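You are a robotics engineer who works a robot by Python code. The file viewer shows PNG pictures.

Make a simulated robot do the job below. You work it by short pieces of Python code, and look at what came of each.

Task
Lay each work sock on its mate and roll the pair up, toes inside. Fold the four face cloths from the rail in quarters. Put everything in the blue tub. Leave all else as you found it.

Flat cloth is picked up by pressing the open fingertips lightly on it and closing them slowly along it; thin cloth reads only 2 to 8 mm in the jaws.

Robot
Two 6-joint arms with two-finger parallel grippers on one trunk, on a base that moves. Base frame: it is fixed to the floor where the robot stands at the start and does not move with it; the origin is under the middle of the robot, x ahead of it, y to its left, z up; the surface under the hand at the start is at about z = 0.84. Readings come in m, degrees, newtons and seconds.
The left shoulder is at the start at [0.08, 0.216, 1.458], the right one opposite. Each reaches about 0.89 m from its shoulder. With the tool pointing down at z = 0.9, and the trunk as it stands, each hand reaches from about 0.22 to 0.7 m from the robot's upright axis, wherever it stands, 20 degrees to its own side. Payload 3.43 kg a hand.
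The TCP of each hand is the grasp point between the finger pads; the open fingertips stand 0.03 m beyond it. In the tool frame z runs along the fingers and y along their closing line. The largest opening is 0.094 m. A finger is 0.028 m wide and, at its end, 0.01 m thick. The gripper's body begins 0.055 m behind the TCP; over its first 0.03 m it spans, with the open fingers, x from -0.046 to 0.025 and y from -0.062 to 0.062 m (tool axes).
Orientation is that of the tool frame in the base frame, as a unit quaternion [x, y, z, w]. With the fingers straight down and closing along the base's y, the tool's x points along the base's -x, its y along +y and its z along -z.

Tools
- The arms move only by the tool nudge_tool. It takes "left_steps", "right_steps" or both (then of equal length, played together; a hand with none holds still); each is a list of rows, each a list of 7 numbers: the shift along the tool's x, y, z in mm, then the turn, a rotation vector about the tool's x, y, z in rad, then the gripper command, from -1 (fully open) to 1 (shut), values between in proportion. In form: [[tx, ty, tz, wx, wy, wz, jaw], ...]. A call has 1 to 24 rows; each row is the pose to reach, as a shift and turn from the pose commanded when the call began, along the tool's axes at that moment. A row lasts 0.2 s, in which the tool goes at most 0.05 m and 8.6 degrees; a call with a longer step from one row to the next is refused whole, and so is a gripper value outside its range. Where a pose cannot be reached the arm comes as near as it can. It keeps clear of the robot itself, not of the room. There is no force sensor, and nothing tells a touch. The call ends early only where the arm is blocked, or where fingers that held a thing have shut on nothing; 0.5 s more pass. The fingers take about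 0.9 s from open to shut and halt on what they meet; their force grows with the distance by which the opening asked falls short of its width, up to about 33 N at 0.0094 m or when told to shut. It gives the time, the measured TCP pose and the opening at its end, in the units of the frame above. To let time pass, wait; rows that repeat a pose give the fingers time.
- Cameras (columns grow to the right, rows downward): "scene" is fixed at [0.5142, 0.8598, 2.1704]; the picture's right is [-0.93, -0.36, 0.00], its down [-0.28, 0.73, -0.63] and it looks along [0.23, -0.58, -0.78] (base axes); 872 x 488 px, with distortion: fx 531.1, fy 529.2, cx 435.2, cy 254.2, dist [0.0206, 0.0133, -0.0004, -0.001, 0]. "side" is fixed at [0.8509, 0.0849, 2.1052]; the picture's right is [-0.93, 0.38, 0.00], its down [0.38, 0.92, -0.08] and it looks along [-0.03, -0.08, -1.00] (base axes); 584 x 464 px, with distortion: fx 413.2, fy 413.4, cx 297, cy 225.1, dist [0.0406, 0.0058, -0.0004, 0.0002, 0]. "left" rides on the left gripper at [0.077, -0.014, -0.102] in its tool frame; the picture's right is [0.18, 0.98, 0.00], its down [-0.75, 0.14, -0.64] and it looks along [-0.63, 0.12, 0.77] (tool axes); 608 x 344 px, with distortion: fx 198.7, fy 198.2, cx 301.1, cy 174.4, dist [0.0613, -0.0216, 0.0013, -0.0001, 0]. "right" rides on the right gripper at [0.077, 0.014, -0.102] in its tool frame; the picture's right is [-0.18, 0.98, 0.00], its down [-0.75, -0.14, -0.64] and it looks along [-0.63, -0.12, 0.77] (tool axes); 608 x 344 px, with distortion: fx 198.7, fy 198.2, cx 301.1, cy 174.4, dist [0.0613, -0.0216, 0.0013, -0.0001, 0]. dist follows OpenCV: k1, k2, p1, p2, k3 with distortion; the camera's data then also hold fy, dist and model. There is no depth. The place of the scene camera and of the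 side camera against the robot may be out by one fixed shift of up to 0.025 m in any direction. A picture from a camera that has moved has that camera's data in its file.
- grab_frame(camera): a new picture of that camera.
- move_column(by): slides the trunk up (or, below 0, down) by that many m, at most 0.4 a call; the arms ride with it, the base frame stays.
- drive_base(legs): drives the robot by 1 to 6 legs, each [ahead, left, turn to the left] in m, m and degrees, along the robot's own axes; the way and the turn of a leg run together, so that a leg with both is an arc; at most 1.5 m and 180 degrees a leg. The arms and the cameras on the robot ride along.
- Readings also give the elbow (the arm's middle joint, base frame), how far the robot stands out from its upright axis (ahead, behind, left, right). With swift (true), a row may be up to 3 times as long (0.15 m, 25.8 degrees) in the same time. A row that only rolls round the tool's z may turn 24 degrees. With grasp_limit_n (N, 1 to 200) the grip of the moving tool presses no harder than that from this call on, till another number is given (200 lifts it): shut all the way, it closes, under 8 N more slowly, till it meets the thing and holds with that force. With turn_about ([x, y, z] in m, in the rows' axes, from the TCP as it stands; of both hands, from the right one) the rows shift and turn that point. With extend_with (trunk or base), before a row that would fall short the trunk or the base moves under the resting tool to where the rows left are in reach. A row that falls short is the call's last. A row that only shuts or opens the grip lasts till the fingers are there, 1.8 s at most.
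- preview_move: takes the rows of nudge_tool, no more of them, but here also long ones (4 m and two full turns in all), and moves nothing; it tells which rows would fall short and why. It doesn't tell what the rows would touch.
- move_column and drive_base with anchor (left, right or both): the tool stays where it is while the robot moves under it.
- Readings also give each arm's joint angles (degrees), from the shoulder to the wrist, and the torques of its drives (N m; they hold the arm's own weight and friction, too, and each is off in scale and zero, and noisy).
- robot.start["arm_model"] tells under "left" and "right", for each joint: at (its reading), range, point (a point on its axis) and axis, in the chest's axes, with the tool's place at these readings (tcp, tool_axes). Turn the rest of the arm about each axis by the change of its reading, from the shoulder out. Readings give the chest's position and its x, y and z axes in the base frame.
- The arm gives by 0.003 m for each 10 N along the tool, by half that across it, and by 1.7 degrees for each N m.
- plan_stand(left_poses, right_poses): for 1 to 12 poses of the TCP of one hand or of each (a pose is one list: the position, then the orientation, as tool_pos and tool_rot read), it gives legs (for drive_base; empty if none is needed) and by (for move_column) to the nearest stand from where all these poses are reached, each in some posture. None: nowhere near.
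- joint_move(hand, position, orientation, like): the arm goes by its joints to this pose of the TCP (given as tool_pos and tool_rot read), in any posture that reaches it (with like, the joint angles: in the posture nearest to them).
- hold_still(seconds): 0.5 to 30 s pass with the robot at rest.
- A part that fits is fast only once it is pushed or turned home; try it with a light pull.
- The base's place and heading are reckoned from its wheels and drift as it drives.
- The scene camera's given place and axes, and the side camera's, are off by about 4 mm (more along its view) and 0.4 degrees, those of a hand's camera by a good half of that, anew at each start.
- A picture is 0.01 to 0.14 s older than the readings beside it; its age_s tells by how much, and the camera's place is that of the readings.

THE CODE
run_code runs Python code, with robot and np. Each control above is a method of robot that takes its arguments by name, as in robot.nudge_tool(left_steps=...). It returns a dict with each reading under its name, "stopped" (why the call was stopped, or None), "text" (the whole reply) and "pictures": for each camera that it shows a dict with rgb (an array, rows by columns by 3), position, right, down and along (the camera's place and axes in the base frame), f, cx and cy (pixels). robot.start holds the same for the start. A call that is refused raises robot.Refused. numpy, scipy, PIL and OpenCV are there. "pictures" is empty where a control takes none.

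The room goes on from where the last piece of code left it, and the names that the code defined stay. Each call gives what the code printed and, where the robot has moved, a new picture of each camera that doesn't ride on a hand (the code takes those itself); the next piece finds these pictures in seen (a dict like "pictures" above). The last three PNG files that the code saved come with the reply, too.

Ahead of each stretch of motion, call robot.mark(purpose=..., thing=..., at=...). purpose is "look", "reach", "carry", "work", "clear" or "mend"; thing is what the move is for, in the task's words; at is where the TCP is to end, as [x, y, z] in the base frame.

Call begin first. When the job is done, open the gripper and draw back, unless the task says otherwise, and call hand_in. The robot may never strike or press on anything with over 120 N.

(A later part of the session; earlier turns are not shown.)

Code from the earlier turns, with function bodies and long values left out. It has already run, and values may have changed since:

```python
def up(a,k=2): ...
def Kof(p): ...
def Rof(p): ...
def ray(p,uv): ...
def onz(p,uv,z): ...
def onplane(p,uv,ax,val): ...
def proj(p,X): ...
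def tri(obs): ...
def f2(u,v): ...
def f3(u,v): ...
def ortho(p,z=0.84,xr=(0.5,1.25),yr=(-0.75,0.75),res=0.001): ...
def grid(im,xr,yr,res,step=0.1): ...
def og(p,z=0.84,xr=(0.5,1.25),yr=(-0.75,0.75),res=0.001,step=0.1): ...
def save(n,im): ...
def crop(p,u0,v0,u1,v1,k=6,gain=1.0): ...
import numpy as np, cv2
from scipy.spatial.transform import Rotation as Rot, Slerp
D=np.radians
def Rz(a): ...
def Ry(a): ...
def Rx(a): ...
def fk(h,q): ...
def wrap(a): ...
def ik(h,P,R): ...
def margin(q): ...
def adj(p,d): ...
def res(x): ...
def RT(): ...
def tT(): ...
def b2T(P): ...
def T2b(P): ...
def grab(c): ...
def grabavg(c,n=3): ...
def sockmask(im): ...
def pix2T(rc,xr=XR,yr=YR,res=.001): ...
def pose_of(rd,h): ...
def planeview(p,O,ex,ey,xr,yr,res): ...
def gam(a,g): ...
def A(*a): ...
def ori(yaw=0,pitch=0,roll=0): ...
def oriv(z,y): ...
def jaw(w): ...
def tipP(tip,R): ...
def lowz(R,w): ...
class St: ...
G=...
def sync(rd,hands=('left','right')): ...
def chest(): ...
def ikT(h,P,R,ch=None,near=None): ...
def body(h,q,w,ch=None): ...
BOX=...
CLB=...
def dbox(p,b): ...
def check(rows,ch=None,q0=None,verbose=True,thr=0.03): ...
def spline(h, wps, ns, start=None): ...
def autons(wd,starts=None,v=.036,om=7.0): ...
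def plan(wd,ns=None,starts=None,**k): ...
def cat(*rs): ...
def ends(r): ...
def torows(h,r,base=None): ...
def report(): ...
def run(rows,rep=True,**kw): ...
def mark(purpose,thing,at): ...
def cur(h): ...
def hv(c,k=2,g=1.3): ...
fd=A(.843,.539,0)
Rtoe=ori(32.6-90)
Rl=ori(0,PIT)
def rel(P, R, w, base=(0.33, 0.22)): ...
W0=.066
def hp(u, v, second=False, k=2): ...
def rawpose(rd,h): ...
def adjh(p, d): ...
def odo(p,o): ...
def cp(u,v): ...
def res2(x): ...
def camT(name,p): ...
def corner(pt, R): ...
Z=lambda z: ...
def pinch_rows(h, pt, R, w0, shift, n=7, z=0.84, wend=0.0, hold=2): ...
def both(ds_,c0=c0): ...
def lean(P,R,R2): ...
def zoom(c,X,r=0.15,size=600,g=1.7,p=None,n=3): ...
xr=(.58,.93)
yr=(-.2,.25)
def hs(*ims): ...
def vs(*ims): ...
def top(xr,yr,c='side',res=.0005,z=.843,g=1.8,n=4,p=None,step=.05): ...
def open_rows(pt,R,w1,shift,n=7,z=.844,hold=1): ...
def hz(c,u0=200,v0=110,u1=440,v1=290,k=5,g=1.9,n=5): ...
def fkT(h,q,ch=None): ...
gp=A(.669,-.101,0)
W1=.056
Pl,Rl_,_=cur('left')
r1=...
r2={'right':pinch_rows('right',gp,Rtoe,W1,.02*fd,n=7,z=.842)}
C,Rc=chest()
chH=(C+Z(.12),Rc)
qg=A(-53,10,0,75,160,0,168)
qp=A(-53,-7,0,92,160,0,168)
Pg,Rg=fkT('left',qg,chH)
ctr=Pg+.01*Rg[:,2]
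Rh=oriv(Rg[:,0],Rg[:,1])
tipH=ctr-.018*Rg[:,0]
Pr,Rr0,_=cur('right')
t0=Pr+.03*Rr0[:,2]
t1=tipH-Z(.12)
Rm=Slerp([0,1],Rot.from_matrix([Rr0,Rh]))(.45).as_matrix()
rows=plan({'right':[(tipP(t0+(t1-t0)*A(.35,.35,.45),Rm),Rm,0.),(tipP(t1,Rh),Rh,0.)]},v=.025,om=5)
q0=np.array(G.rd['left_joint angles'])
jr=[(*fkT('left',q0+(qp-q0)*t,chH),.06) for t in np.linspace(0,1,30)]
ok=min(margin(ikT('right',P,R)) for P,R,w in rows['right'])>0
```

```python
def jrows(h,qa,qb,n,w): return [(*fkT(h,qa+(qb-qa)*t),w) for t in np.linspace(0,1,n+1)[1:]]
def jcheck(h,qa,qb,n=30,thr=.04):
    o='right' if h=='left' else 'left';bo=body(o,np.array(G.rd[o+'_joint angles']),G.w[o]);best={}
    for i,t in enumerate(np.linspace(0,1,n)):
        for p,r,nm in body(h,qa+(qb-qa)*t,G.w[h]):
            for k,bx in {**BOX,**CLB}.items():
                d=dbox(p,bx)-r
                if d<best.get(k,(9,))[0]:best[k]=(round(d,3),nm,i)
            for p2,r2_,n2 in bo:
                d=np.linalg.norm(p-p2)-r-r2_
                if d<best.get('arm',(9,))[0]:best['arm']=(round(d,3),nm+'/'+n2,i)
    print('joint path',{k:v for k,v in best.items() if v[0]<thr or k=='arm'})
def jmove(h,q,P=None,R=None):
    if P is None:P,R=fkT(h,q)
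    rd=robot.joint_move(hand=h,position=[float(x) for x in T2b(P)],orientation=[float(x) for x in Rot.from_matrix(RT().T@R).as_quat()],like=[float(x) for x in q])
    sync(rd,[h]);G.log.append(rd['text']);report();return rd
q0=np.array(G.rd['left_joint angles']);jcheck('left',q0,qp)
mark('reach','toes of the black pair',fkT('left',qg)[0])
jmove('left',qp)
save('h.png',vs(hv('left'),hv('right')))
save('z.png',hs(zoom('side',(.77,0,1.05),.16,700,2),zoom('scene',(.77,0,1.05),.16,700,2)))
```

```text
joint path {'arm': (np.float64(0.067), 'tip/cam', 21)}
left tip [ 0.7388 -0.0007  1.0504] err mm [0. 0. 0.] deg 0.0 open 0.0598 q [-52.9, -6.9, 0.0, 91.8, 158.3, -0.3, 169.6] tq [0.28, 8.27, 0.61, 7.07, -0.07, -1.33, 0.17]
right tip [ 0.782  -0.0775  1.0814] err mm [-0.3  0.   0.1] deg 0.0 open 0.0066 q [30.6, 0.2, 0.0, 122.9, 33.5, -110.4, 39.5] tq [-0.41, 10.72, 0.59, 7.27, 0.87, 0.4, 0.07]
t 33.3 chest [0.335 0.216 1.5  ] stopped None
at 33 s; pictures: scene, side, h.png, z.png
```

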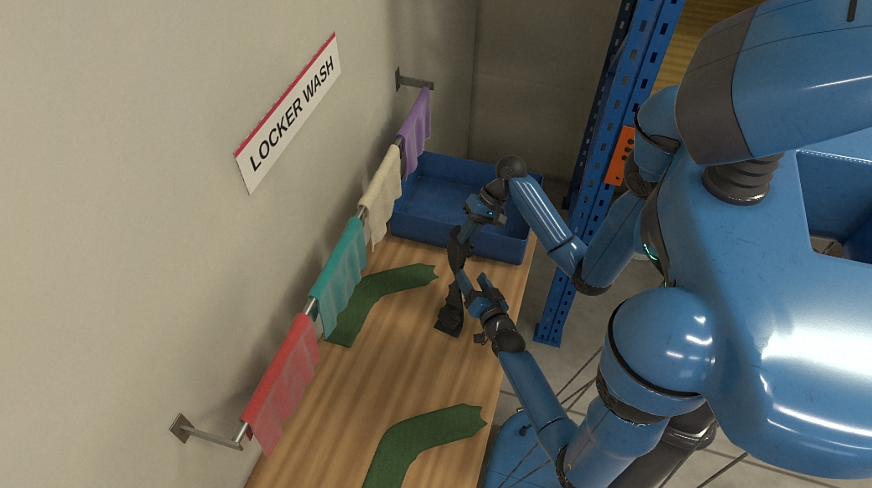

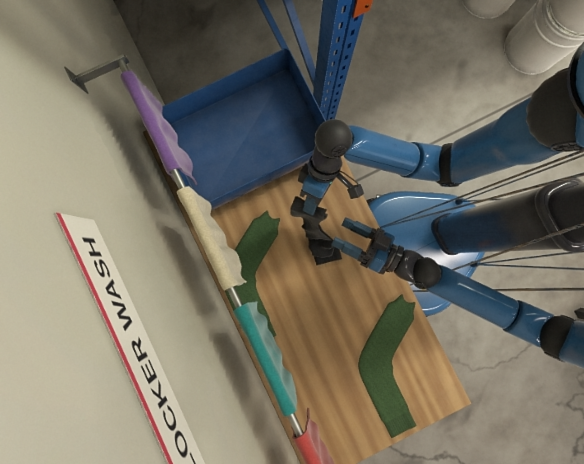

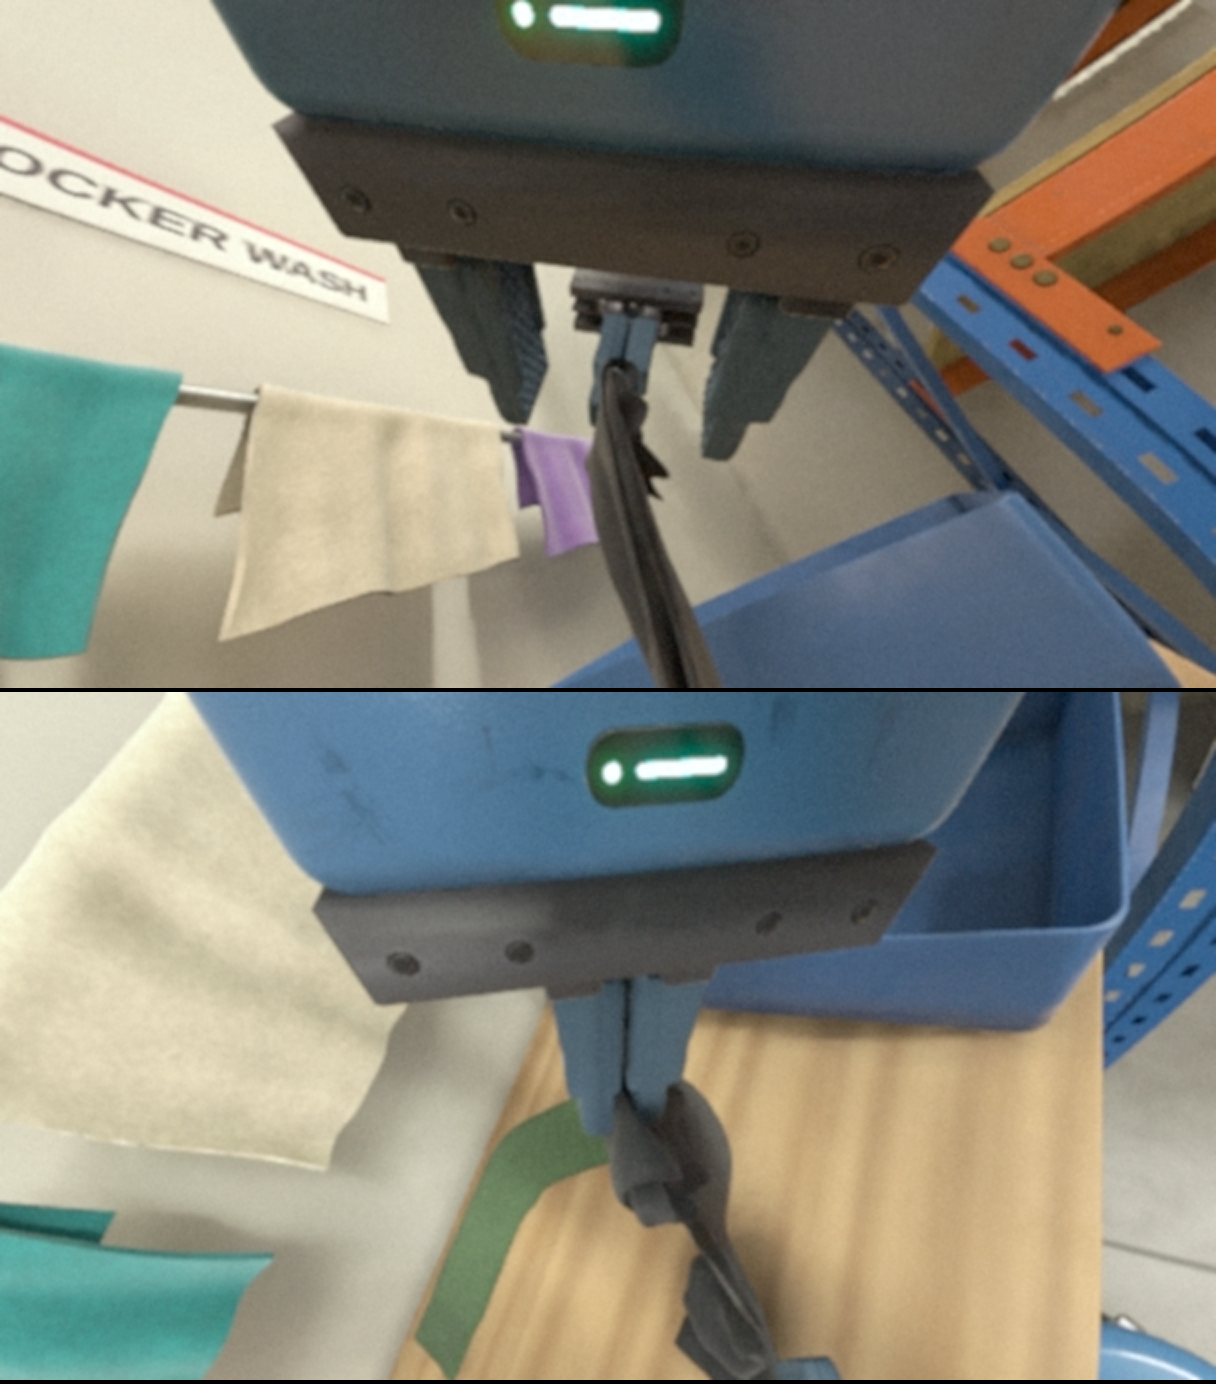

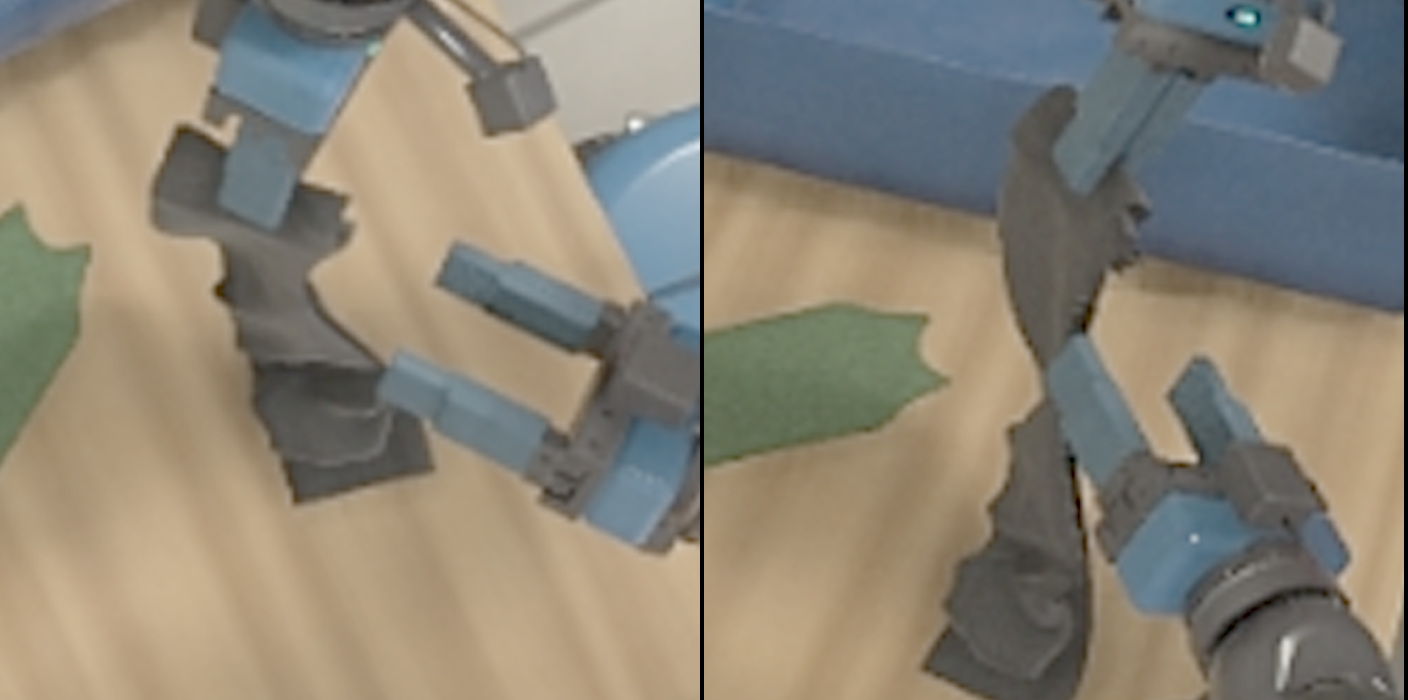

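```python
def prev(**k):
    try: r=robot.preview_move(**k);print(r['text'][:900]);return r
    except robot.Refused as e: print('refused',e)
j=jaw(.06)
print('pure roll');r=prev(left_steps=[[0,0,0,0,0,float(D(a)),j] for a in np.arange(1,25)*26.5])
print({k:v for k,v in r.items() if k not in('text','pictures')})
q0=np.array(G.rd['left_joint angles'])
qg2=qg.copy();qg2[4:]=q0[4:]
ins=jrows('left',q0,qg2,5,.06)
print('insert');prev(left_steps=torows('left',ins));print(ins[-1][0],Pg)
save('z.png',hz('left',240,130,380,300,6,2.2))
```

```text
pure roll
refused 7.400196028455957 is not a number from -6.98132 to 6.98132
Traceback (most recent call last):
  File "code23", line 7, in <module>
    print({k:v for k,v in r.items() if k not in('text','pictures')})
                          ^^^^^^^
AttributeError: 'NoneType' object has no attribute 'items'
at 33 s; pictures: none, as the robot has not moved
```

```python
print('pure roll');r=prev(left_steps=[[0,0,0,0,0,float(D(wrap(a))),j] for a in np.arange(1,25)*26.5])
if r:print({k:v for k,v in r.items() if k not in('text','pictures')})
q0=np.array(G.rd['left_joint angles'])
qg2=qg.copy();qg2[4:]=q0[4:]
ins=jrows('left',q0,qg2,5,.06)
print('insert');prev(left_steps=torows('left',ins));print(ins[-1][0],Pg)
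save('z.png',hz('left',240,130,380,300,6,2.2))
```

```text
pure roll
left hand would fall short: row 7, 8, 9, 10, 11, 12, 13, 21, 22, 23, 24 (row 7: joint 4, 6 at its end (1 is at the shoulder); short by 0.0 m and 166.0 degrees; another posture of the arm reaches the last pose; with extend_with the robot looks for a place from which the rows are in reach)
{'stopped': None, 'left hand would fall short': 'row 7, 8, 9, 10, 11, 12, 13, 21, 22, 23, 24 (row 7: joint 4, 6 at its end (1 is at the shoulder); short by 0.0 m and 166.0 degrees; another posture of the arm reaches the last pose; with extend_with the robot looks for a place from which the rows are in reach)'}
insert
every row is in reach
[ 0.784  -0.0626  1.068 ] [ 0.7838 -0.0622  1.0673]
at 33 s; pictures: scene, side, z.png
```

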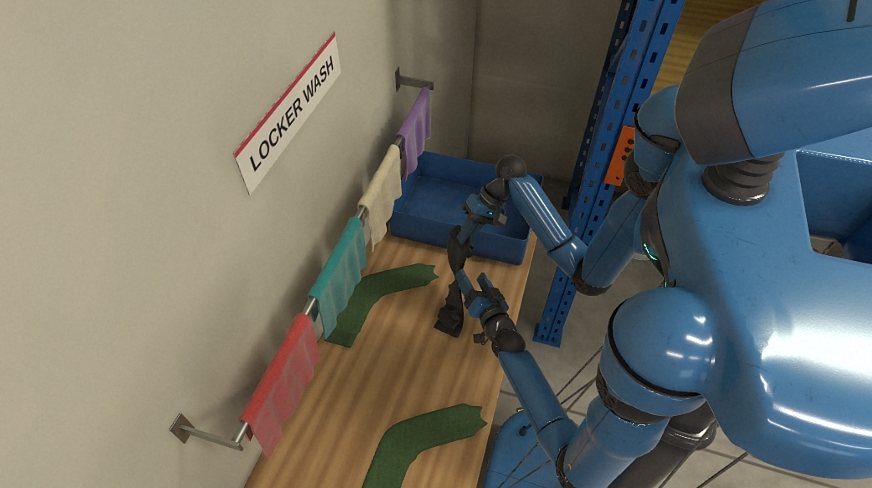

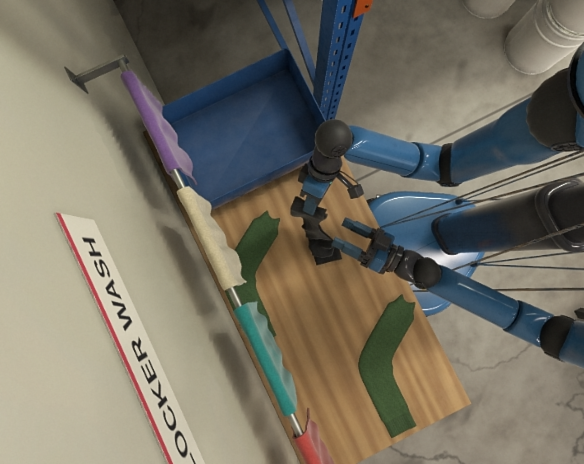

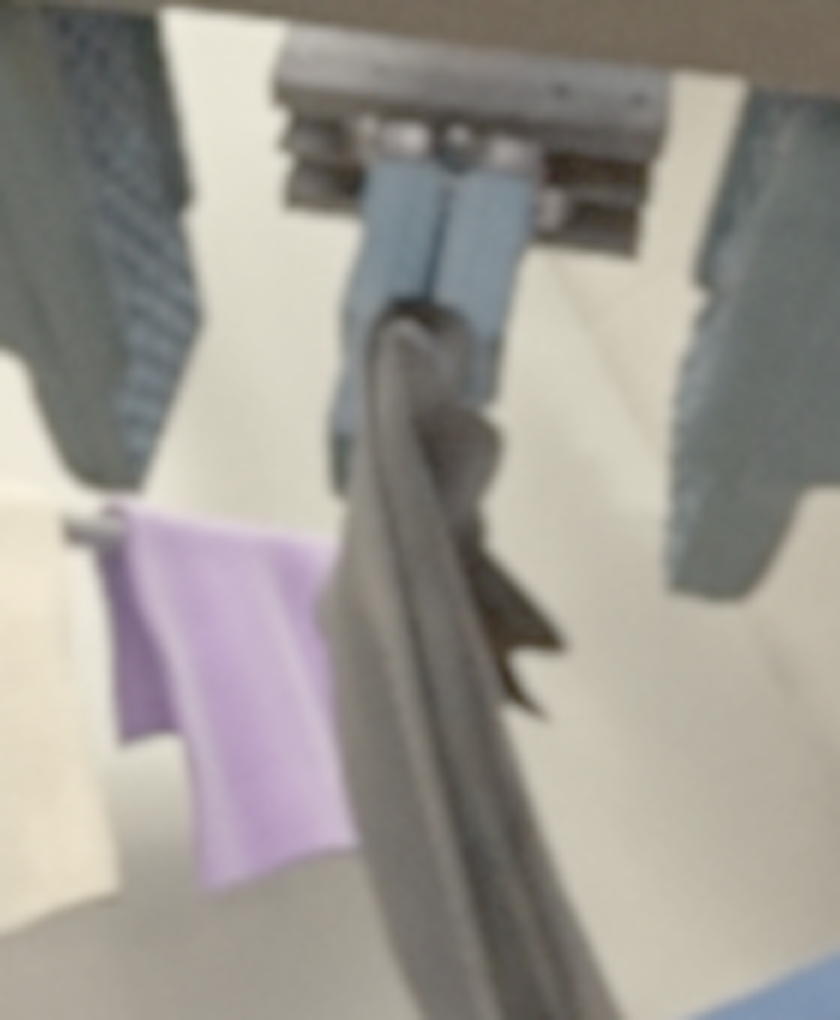

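```python
r=prev(left_steps=[[0,0,0,0,0,float(D(a)),j] for a in np.arange(1,19)*22])
```

```text
every row is in reach
at 33 s; pictures: scene, side
```

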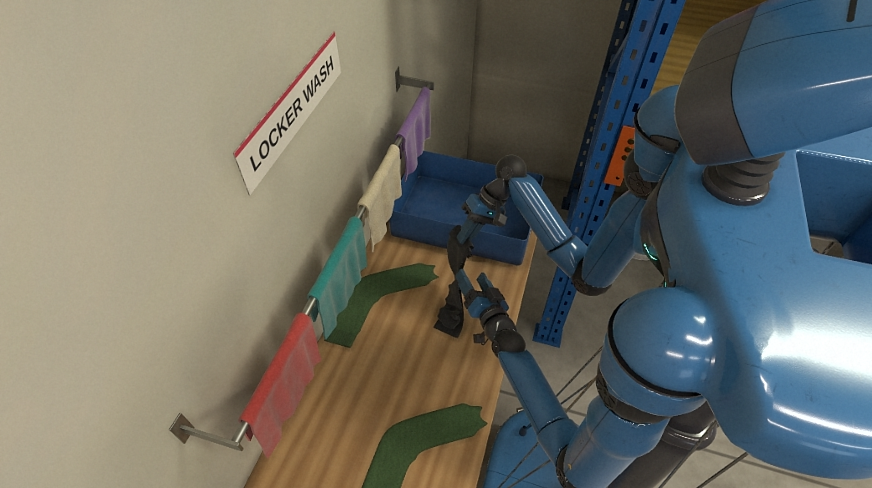

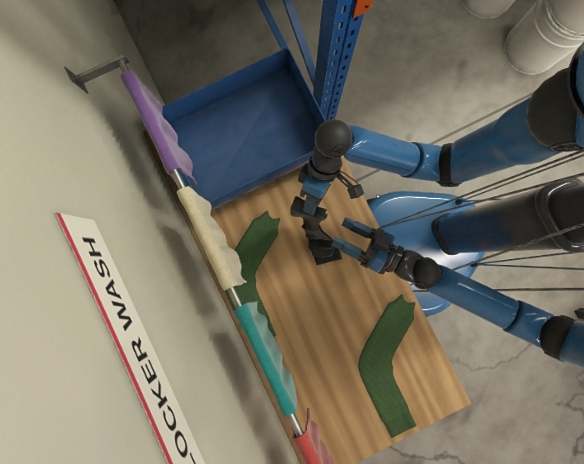

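```python
ins=jrows('left',q0,qg2,5,.07)
P,R,_=ins[-1]
rows={'left':ins+[(P,R,w) for w in(.05,.035,.02,.008,0,0)]}
mark('reach','toes of the black pair',P)
run(rows)
save('h.png',vs(hz('left',200,120,420,300,4,2.2),hz('right',200,150,420,300,4,2.2)))
save('z.png',hs(zoom('side',(.77,-.05,1.05),.12,700,2),zoom('scene',(.77,-.05,1.05),.12,700,2)))
```

```text
left tip [ 0.8013 -0.0861  1.0645] err mm [-0.6  0.4 -0.9] deg 0.3 open 0.0112 q [-53.1, 9.9, 0.0, 75.2, 158.6, 0.2, 169.2] tq [2.47, 14.93, 0.84, 8.62, -0.04, -1.54, 0.11]
right tip [ 0.7826 -0.0772  1.0821] err mm [0.2 0.3 0.8] deg 0.2 open 0.0066 q [30.6, 0.2, 0.0, 123.0, 33.7, -110.3, 39.7] tq [0.27, 9.1, 0.69, 6.14, -0.05, -0.28, -0.01]
t 37.5 chest [0.335 0.216 1.5  ] stopped None
at 38 s; pictures: scene, side, h.png, z.png
```

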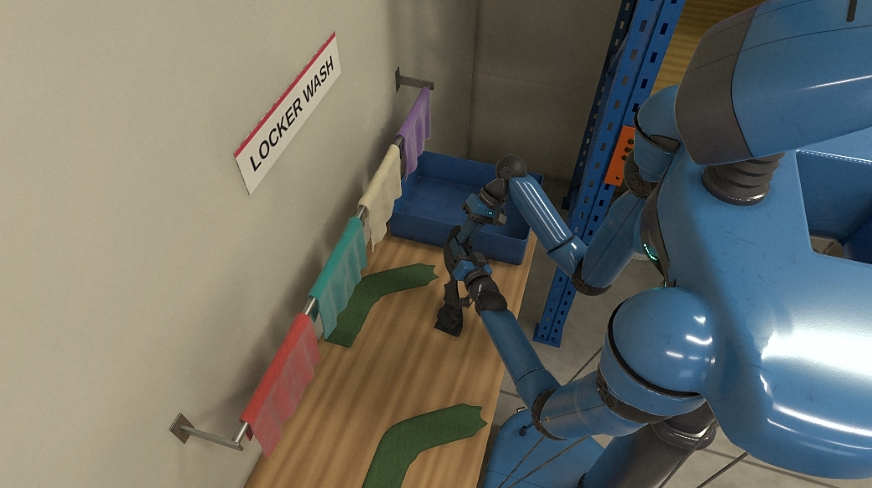

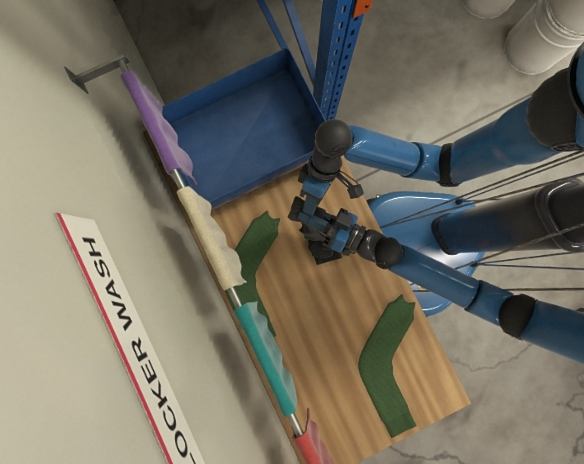

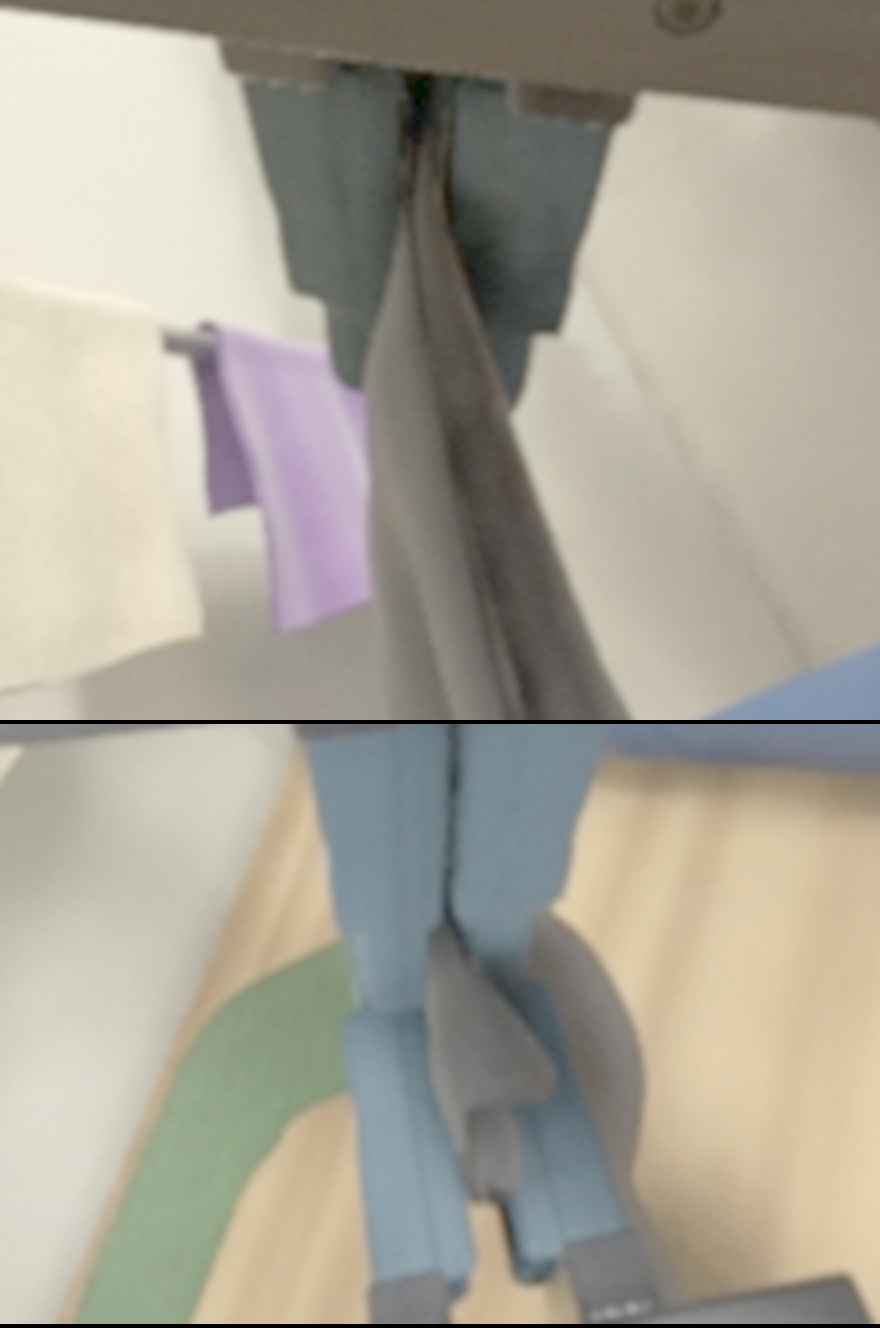

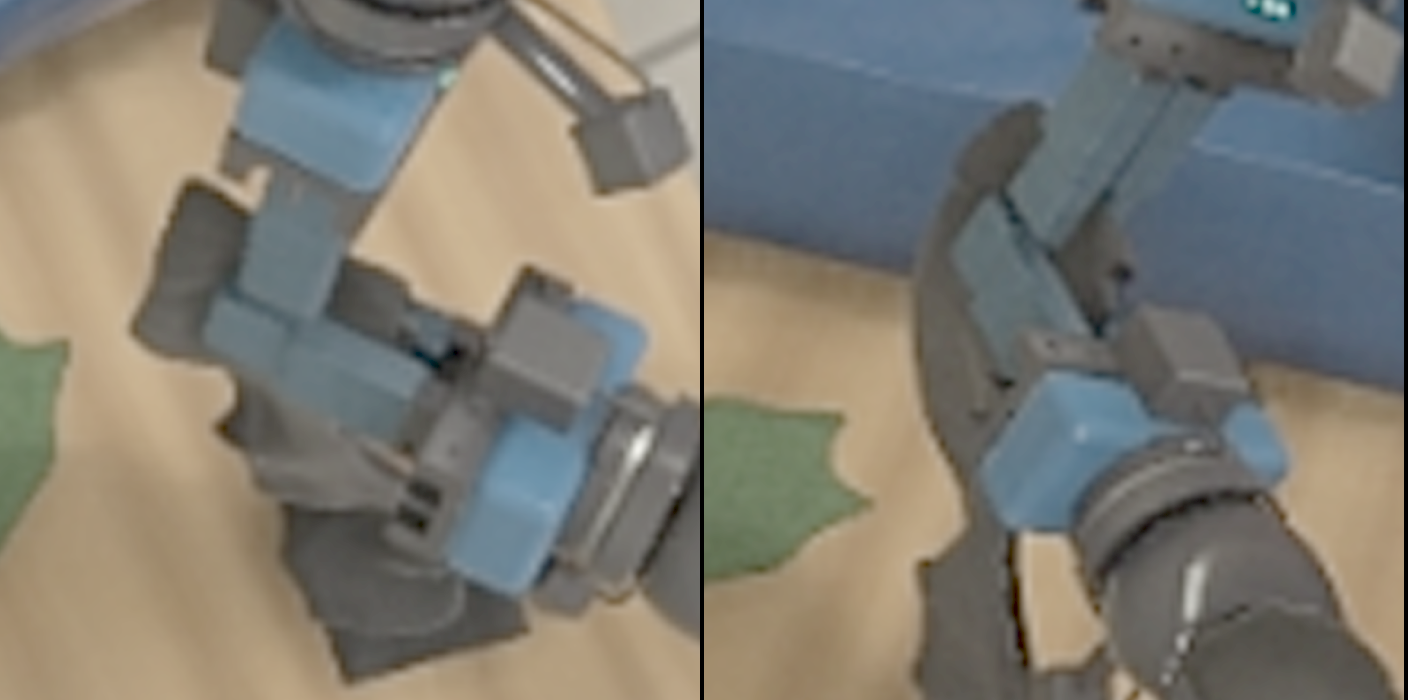

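```python
PL,RL,_=cur('left');ax=RL[:,2].copy();tipL=PL+.03*ax
Pr,Rr0,_=cur('right')
def rotax(a,deg): return Rot.from_rotvec(np.array(a)/np.linalg.norm(a)*D(deg)).as_matrix()
Rw=rotax(ax,28)@Rr0
tw=tipL+.025*ax-.085*Rw[:,2]
print(Rw[:,2],tw)
rows=plan({'right':[(Pr,Rr0,.03),(Pr-.03*Rr0[:,2]+.004*ax,rotax(ax,8)@Rr0,.06),(tipP(tw,Rw),Rw,.08)]},[2,2,None])
check(rows)
def roll(h,deg,step=15,w=0.0):
    n=int(np.ceil(abs(deg)/step));P,R,_=cur(h);done=0
    while done<n:
        m=min(24,n-done,int(390/(abs(deg)/n)));a=deg/n*np.arange(1,m+1)
        rd=robot.nudge_tool(**{h+'_steps':[[0,0,0,0,0,float(D(x)),jaw(w)] for x in a]});G.rd=rd;G.log.append(rd['text'])
        R=R@Rz(a[-1]);G.cmd[h]=(P,R);G.w[h]=w;done+=m
        if rd['stopped']: print('STOPPED',rd['text']);sync(rd,[h]);return False
    report();return True
def views(X,r=.13,hands=('left','right')):
    save('z.png',vs(hs(zoom('side',X,r,600,2),zoom('scene',X,r,600,2)),hs(*[up(gam(grabavg(h,3)['rgb'][::-1,::-1][60:344,140:480].copy(),2),2) for h in hands])))
if min(margin(ikT('right',P,R)) for P,R,w in rows['right'])>0:
    mark('clear','toes of the black pair',rows['right'][-1][0]);run(rows)
    mark('work','roll up the black pair',PL);roll('left',200)
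    views(tipL-.02*ax-Z(.04))
```

```text
[ 0.6681  0.5531 -0.4977] [ 0.76   -0.1535  1.1057]
rows 7 | close: [('arms', 0.01, 'tip/tip', 0)]
  right min margin 5 at row 0 [31.0, 0.0, 0.0, 123.0, 34.0, -110.0, 39.0] end [56.0, -1.0, 0.0, 113.0, 64.0, -106.0, 23.0] max dq 7
left tip [ 0.8015 -0.0863  1.065 ] err mm [-0.4  0.3 -0.4] deg 0.3 open 0.0112 q [-53.1, 9.9, 0.0, 75.2, 158.7, 0.1, 169.3] tq [0.89, 13.43, 1.18, 7.61, -0.12, -1.34, 0.06]
right tip [ 0.7597 -0.1538  1.1068] err mm [-0.2 -0.2  1. ] deg 0.3 open 0.0795 q [56.2, -0.5, 0.0, 112.9, 63.8, -105.9, 22.4] tq [-0.73, 9.76, 0.63, 7.67, 1.27, 0.32, 0.14]
t 40.0 chest [0.335 0.217 1.5  ] stopped None
left tip [ 0.8014 -0.0863  1.0651] err mm [-0.4  0.3 -0.3] deg 0.3 open 0.0106 q [-53.0, 9.9, 0.0, 75.3, 58.5, -0.2, 69.6] tq [1.02, 13.64, 0.81, 7.08, -0.14, 0.36, -0.03]
right tip [ 0.7594 -0.1535  1.1063] err mm [-0.5  0.1  0.6] deg 0.3 open 0.0795 q [56.1, -0.6, 0.0, 113.0, 63.6, -105.9, 22.4] tq [-0.22, 10.29, 0.69, 7.34, 1.32, 0.22, 0.17]
t 43.2 chest [0.335 0.216 1.5  ] stopped None
at 47 s; pictures: scene, side, z.png
```

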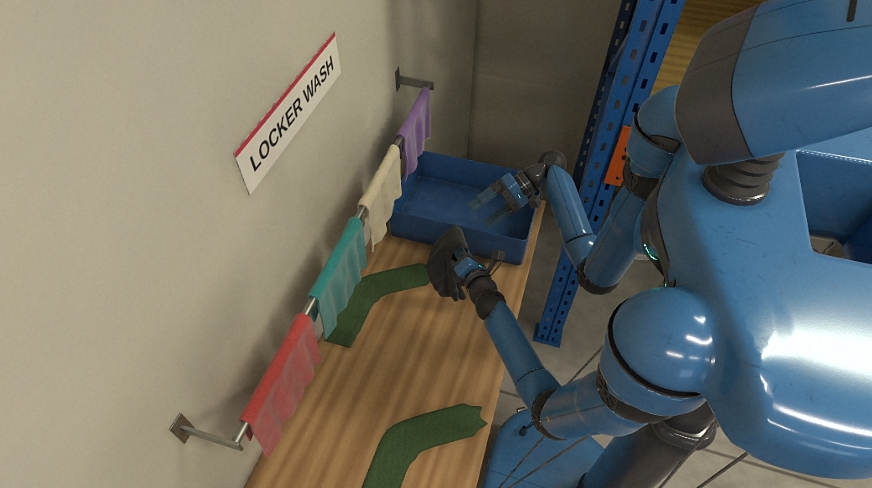

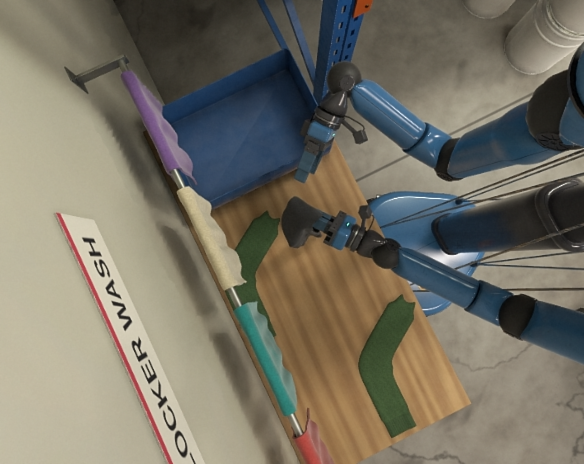

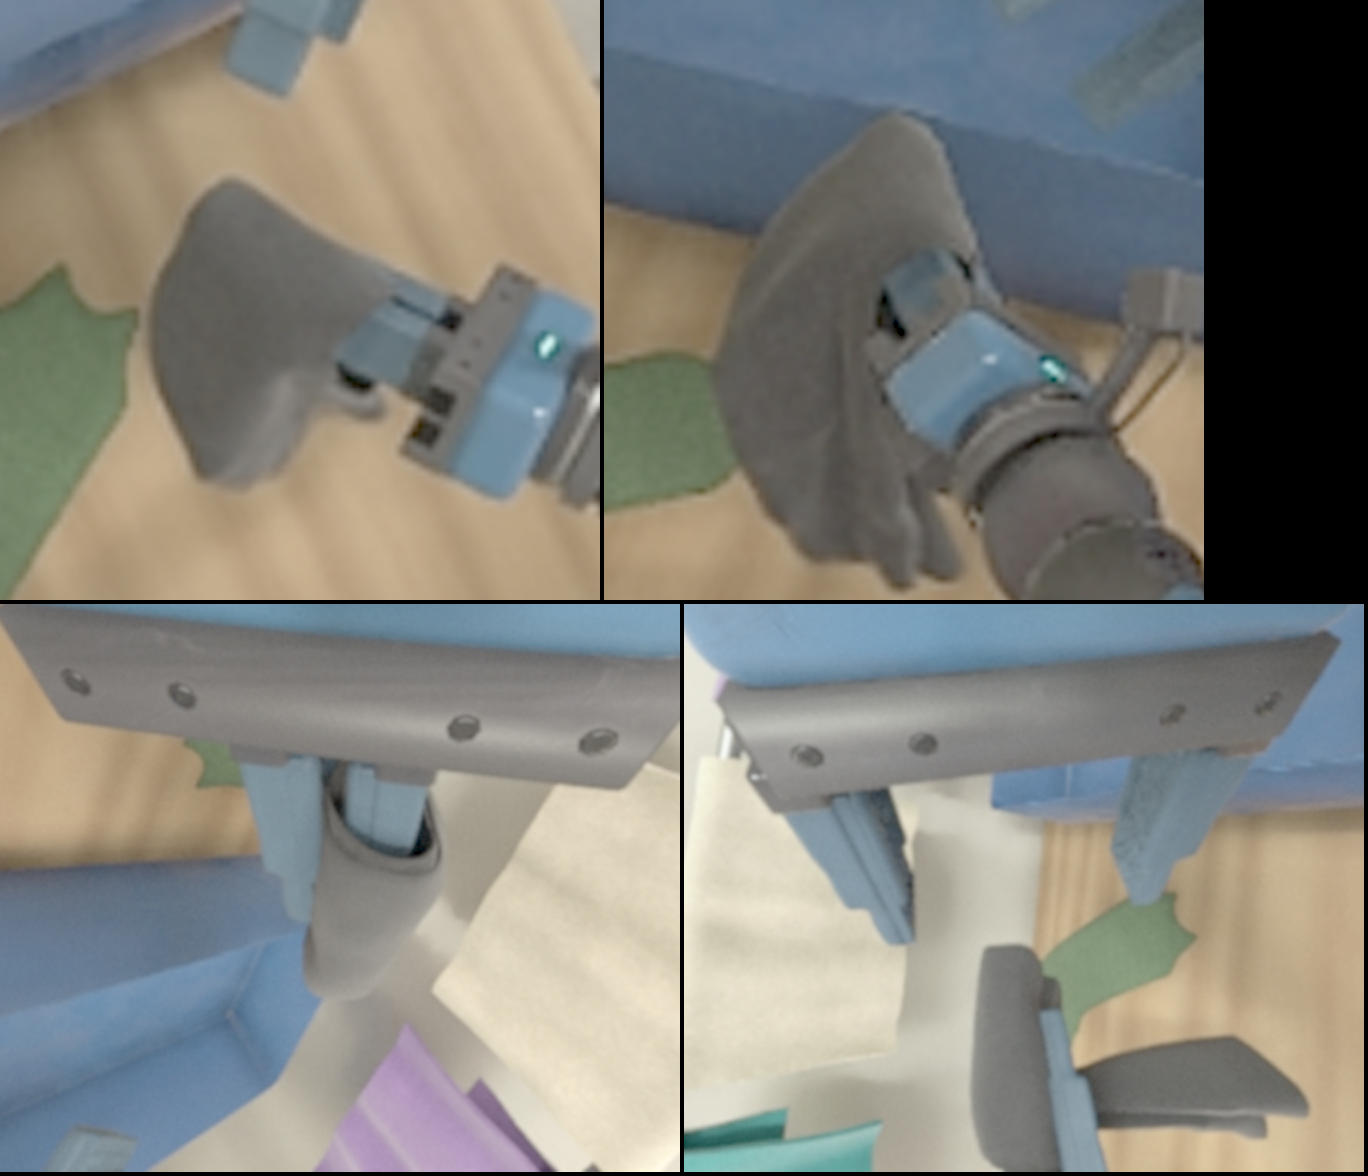

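```python
roll('left',130,12)
views(tipL-.0*ax-Z(.04),.14)
save('h.png',hv('right',2,1.8))
```

```text
left tip [ 0.8013 -0.0864  1.0648] err mm [-0.6  0.2 -0.7] deg 0.3 open 0.0105 q [-53.1, 9.9, 0.0, 75.1, -5.2, 0.3, 3.4] tq [0.65, 13.67, 0.4, 7.66, -0.05, 0.94, 0.07]
right tip [ 0.7594 -0.1535  1.1063] err mm [-0.5  0.1  0.6] deg 0.3 open 0.0795 q [56.1, -0.6, 0.0, 113.0, 63.6, -105.9, 22.4] tq [-0.36, 10.22, 0.6, 7.48, 1.37, 0.3, 0.07]
t 52.0 chest [0.335 0.216 1.5  ] stopped None
at 53 s; pictures: scene, side, z.png, h.png
```

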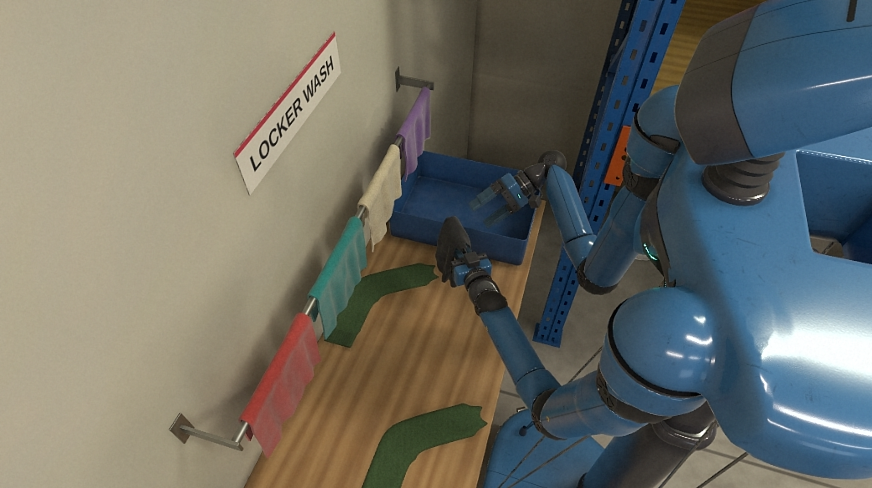

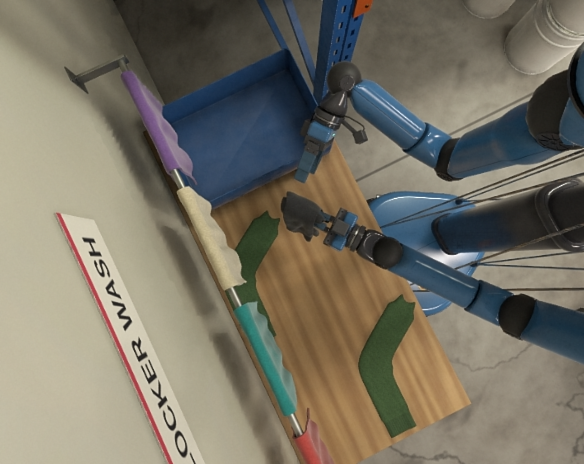

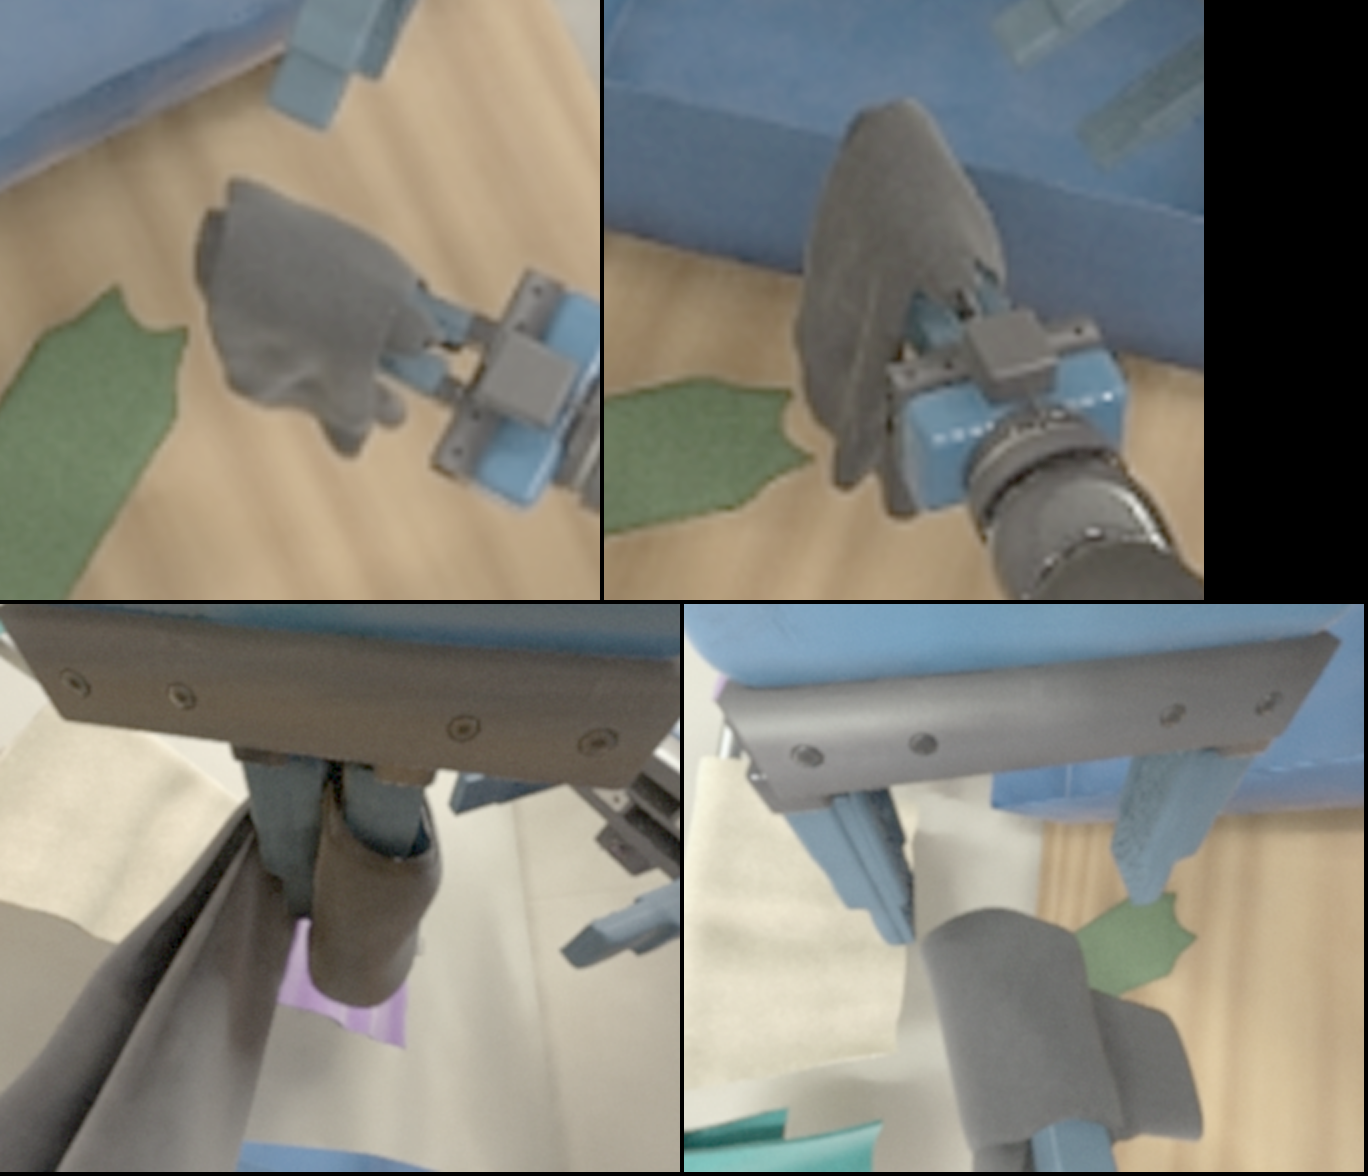

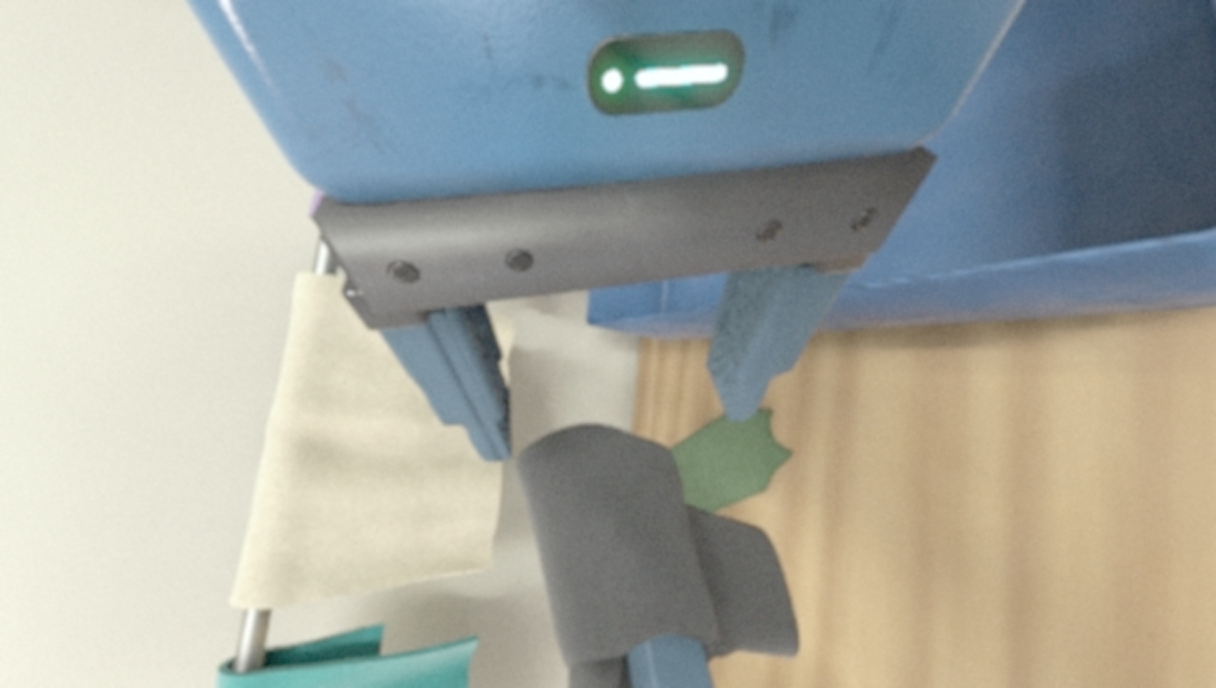

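```python
roll('left',190,13)
views(tipL-.0*ax-Z(.03),.13)
```

```text
left tip [ 0.802  -0.0865  1.0651] err mm [ 0.1  0.  -0.4] deg 0.4 open 0.0103 q [-53.1, 10.0, 0.0, 75.1, -99.9, -0.1, -91.9] tq [0.26, 13.5, 0.69, 6.93, -0.18, -0.48, 0.07]
right tip [ 0.7594 -0.1535  1.1063] err mm [-0.5  0.1  0.6] deg 0.3 open 0.0795 q [56.1, -0.6, 0.0, 113.0, 63.6, -105.9, 22.4] tq [-0.22, 10.3, 0.65, 6.93, 1.36, 0.26, 0.15]
t 56.8 chest [0.335 0.216 1.5  ] stopped None
at 59 s; pictures: scene, side, z.png
```

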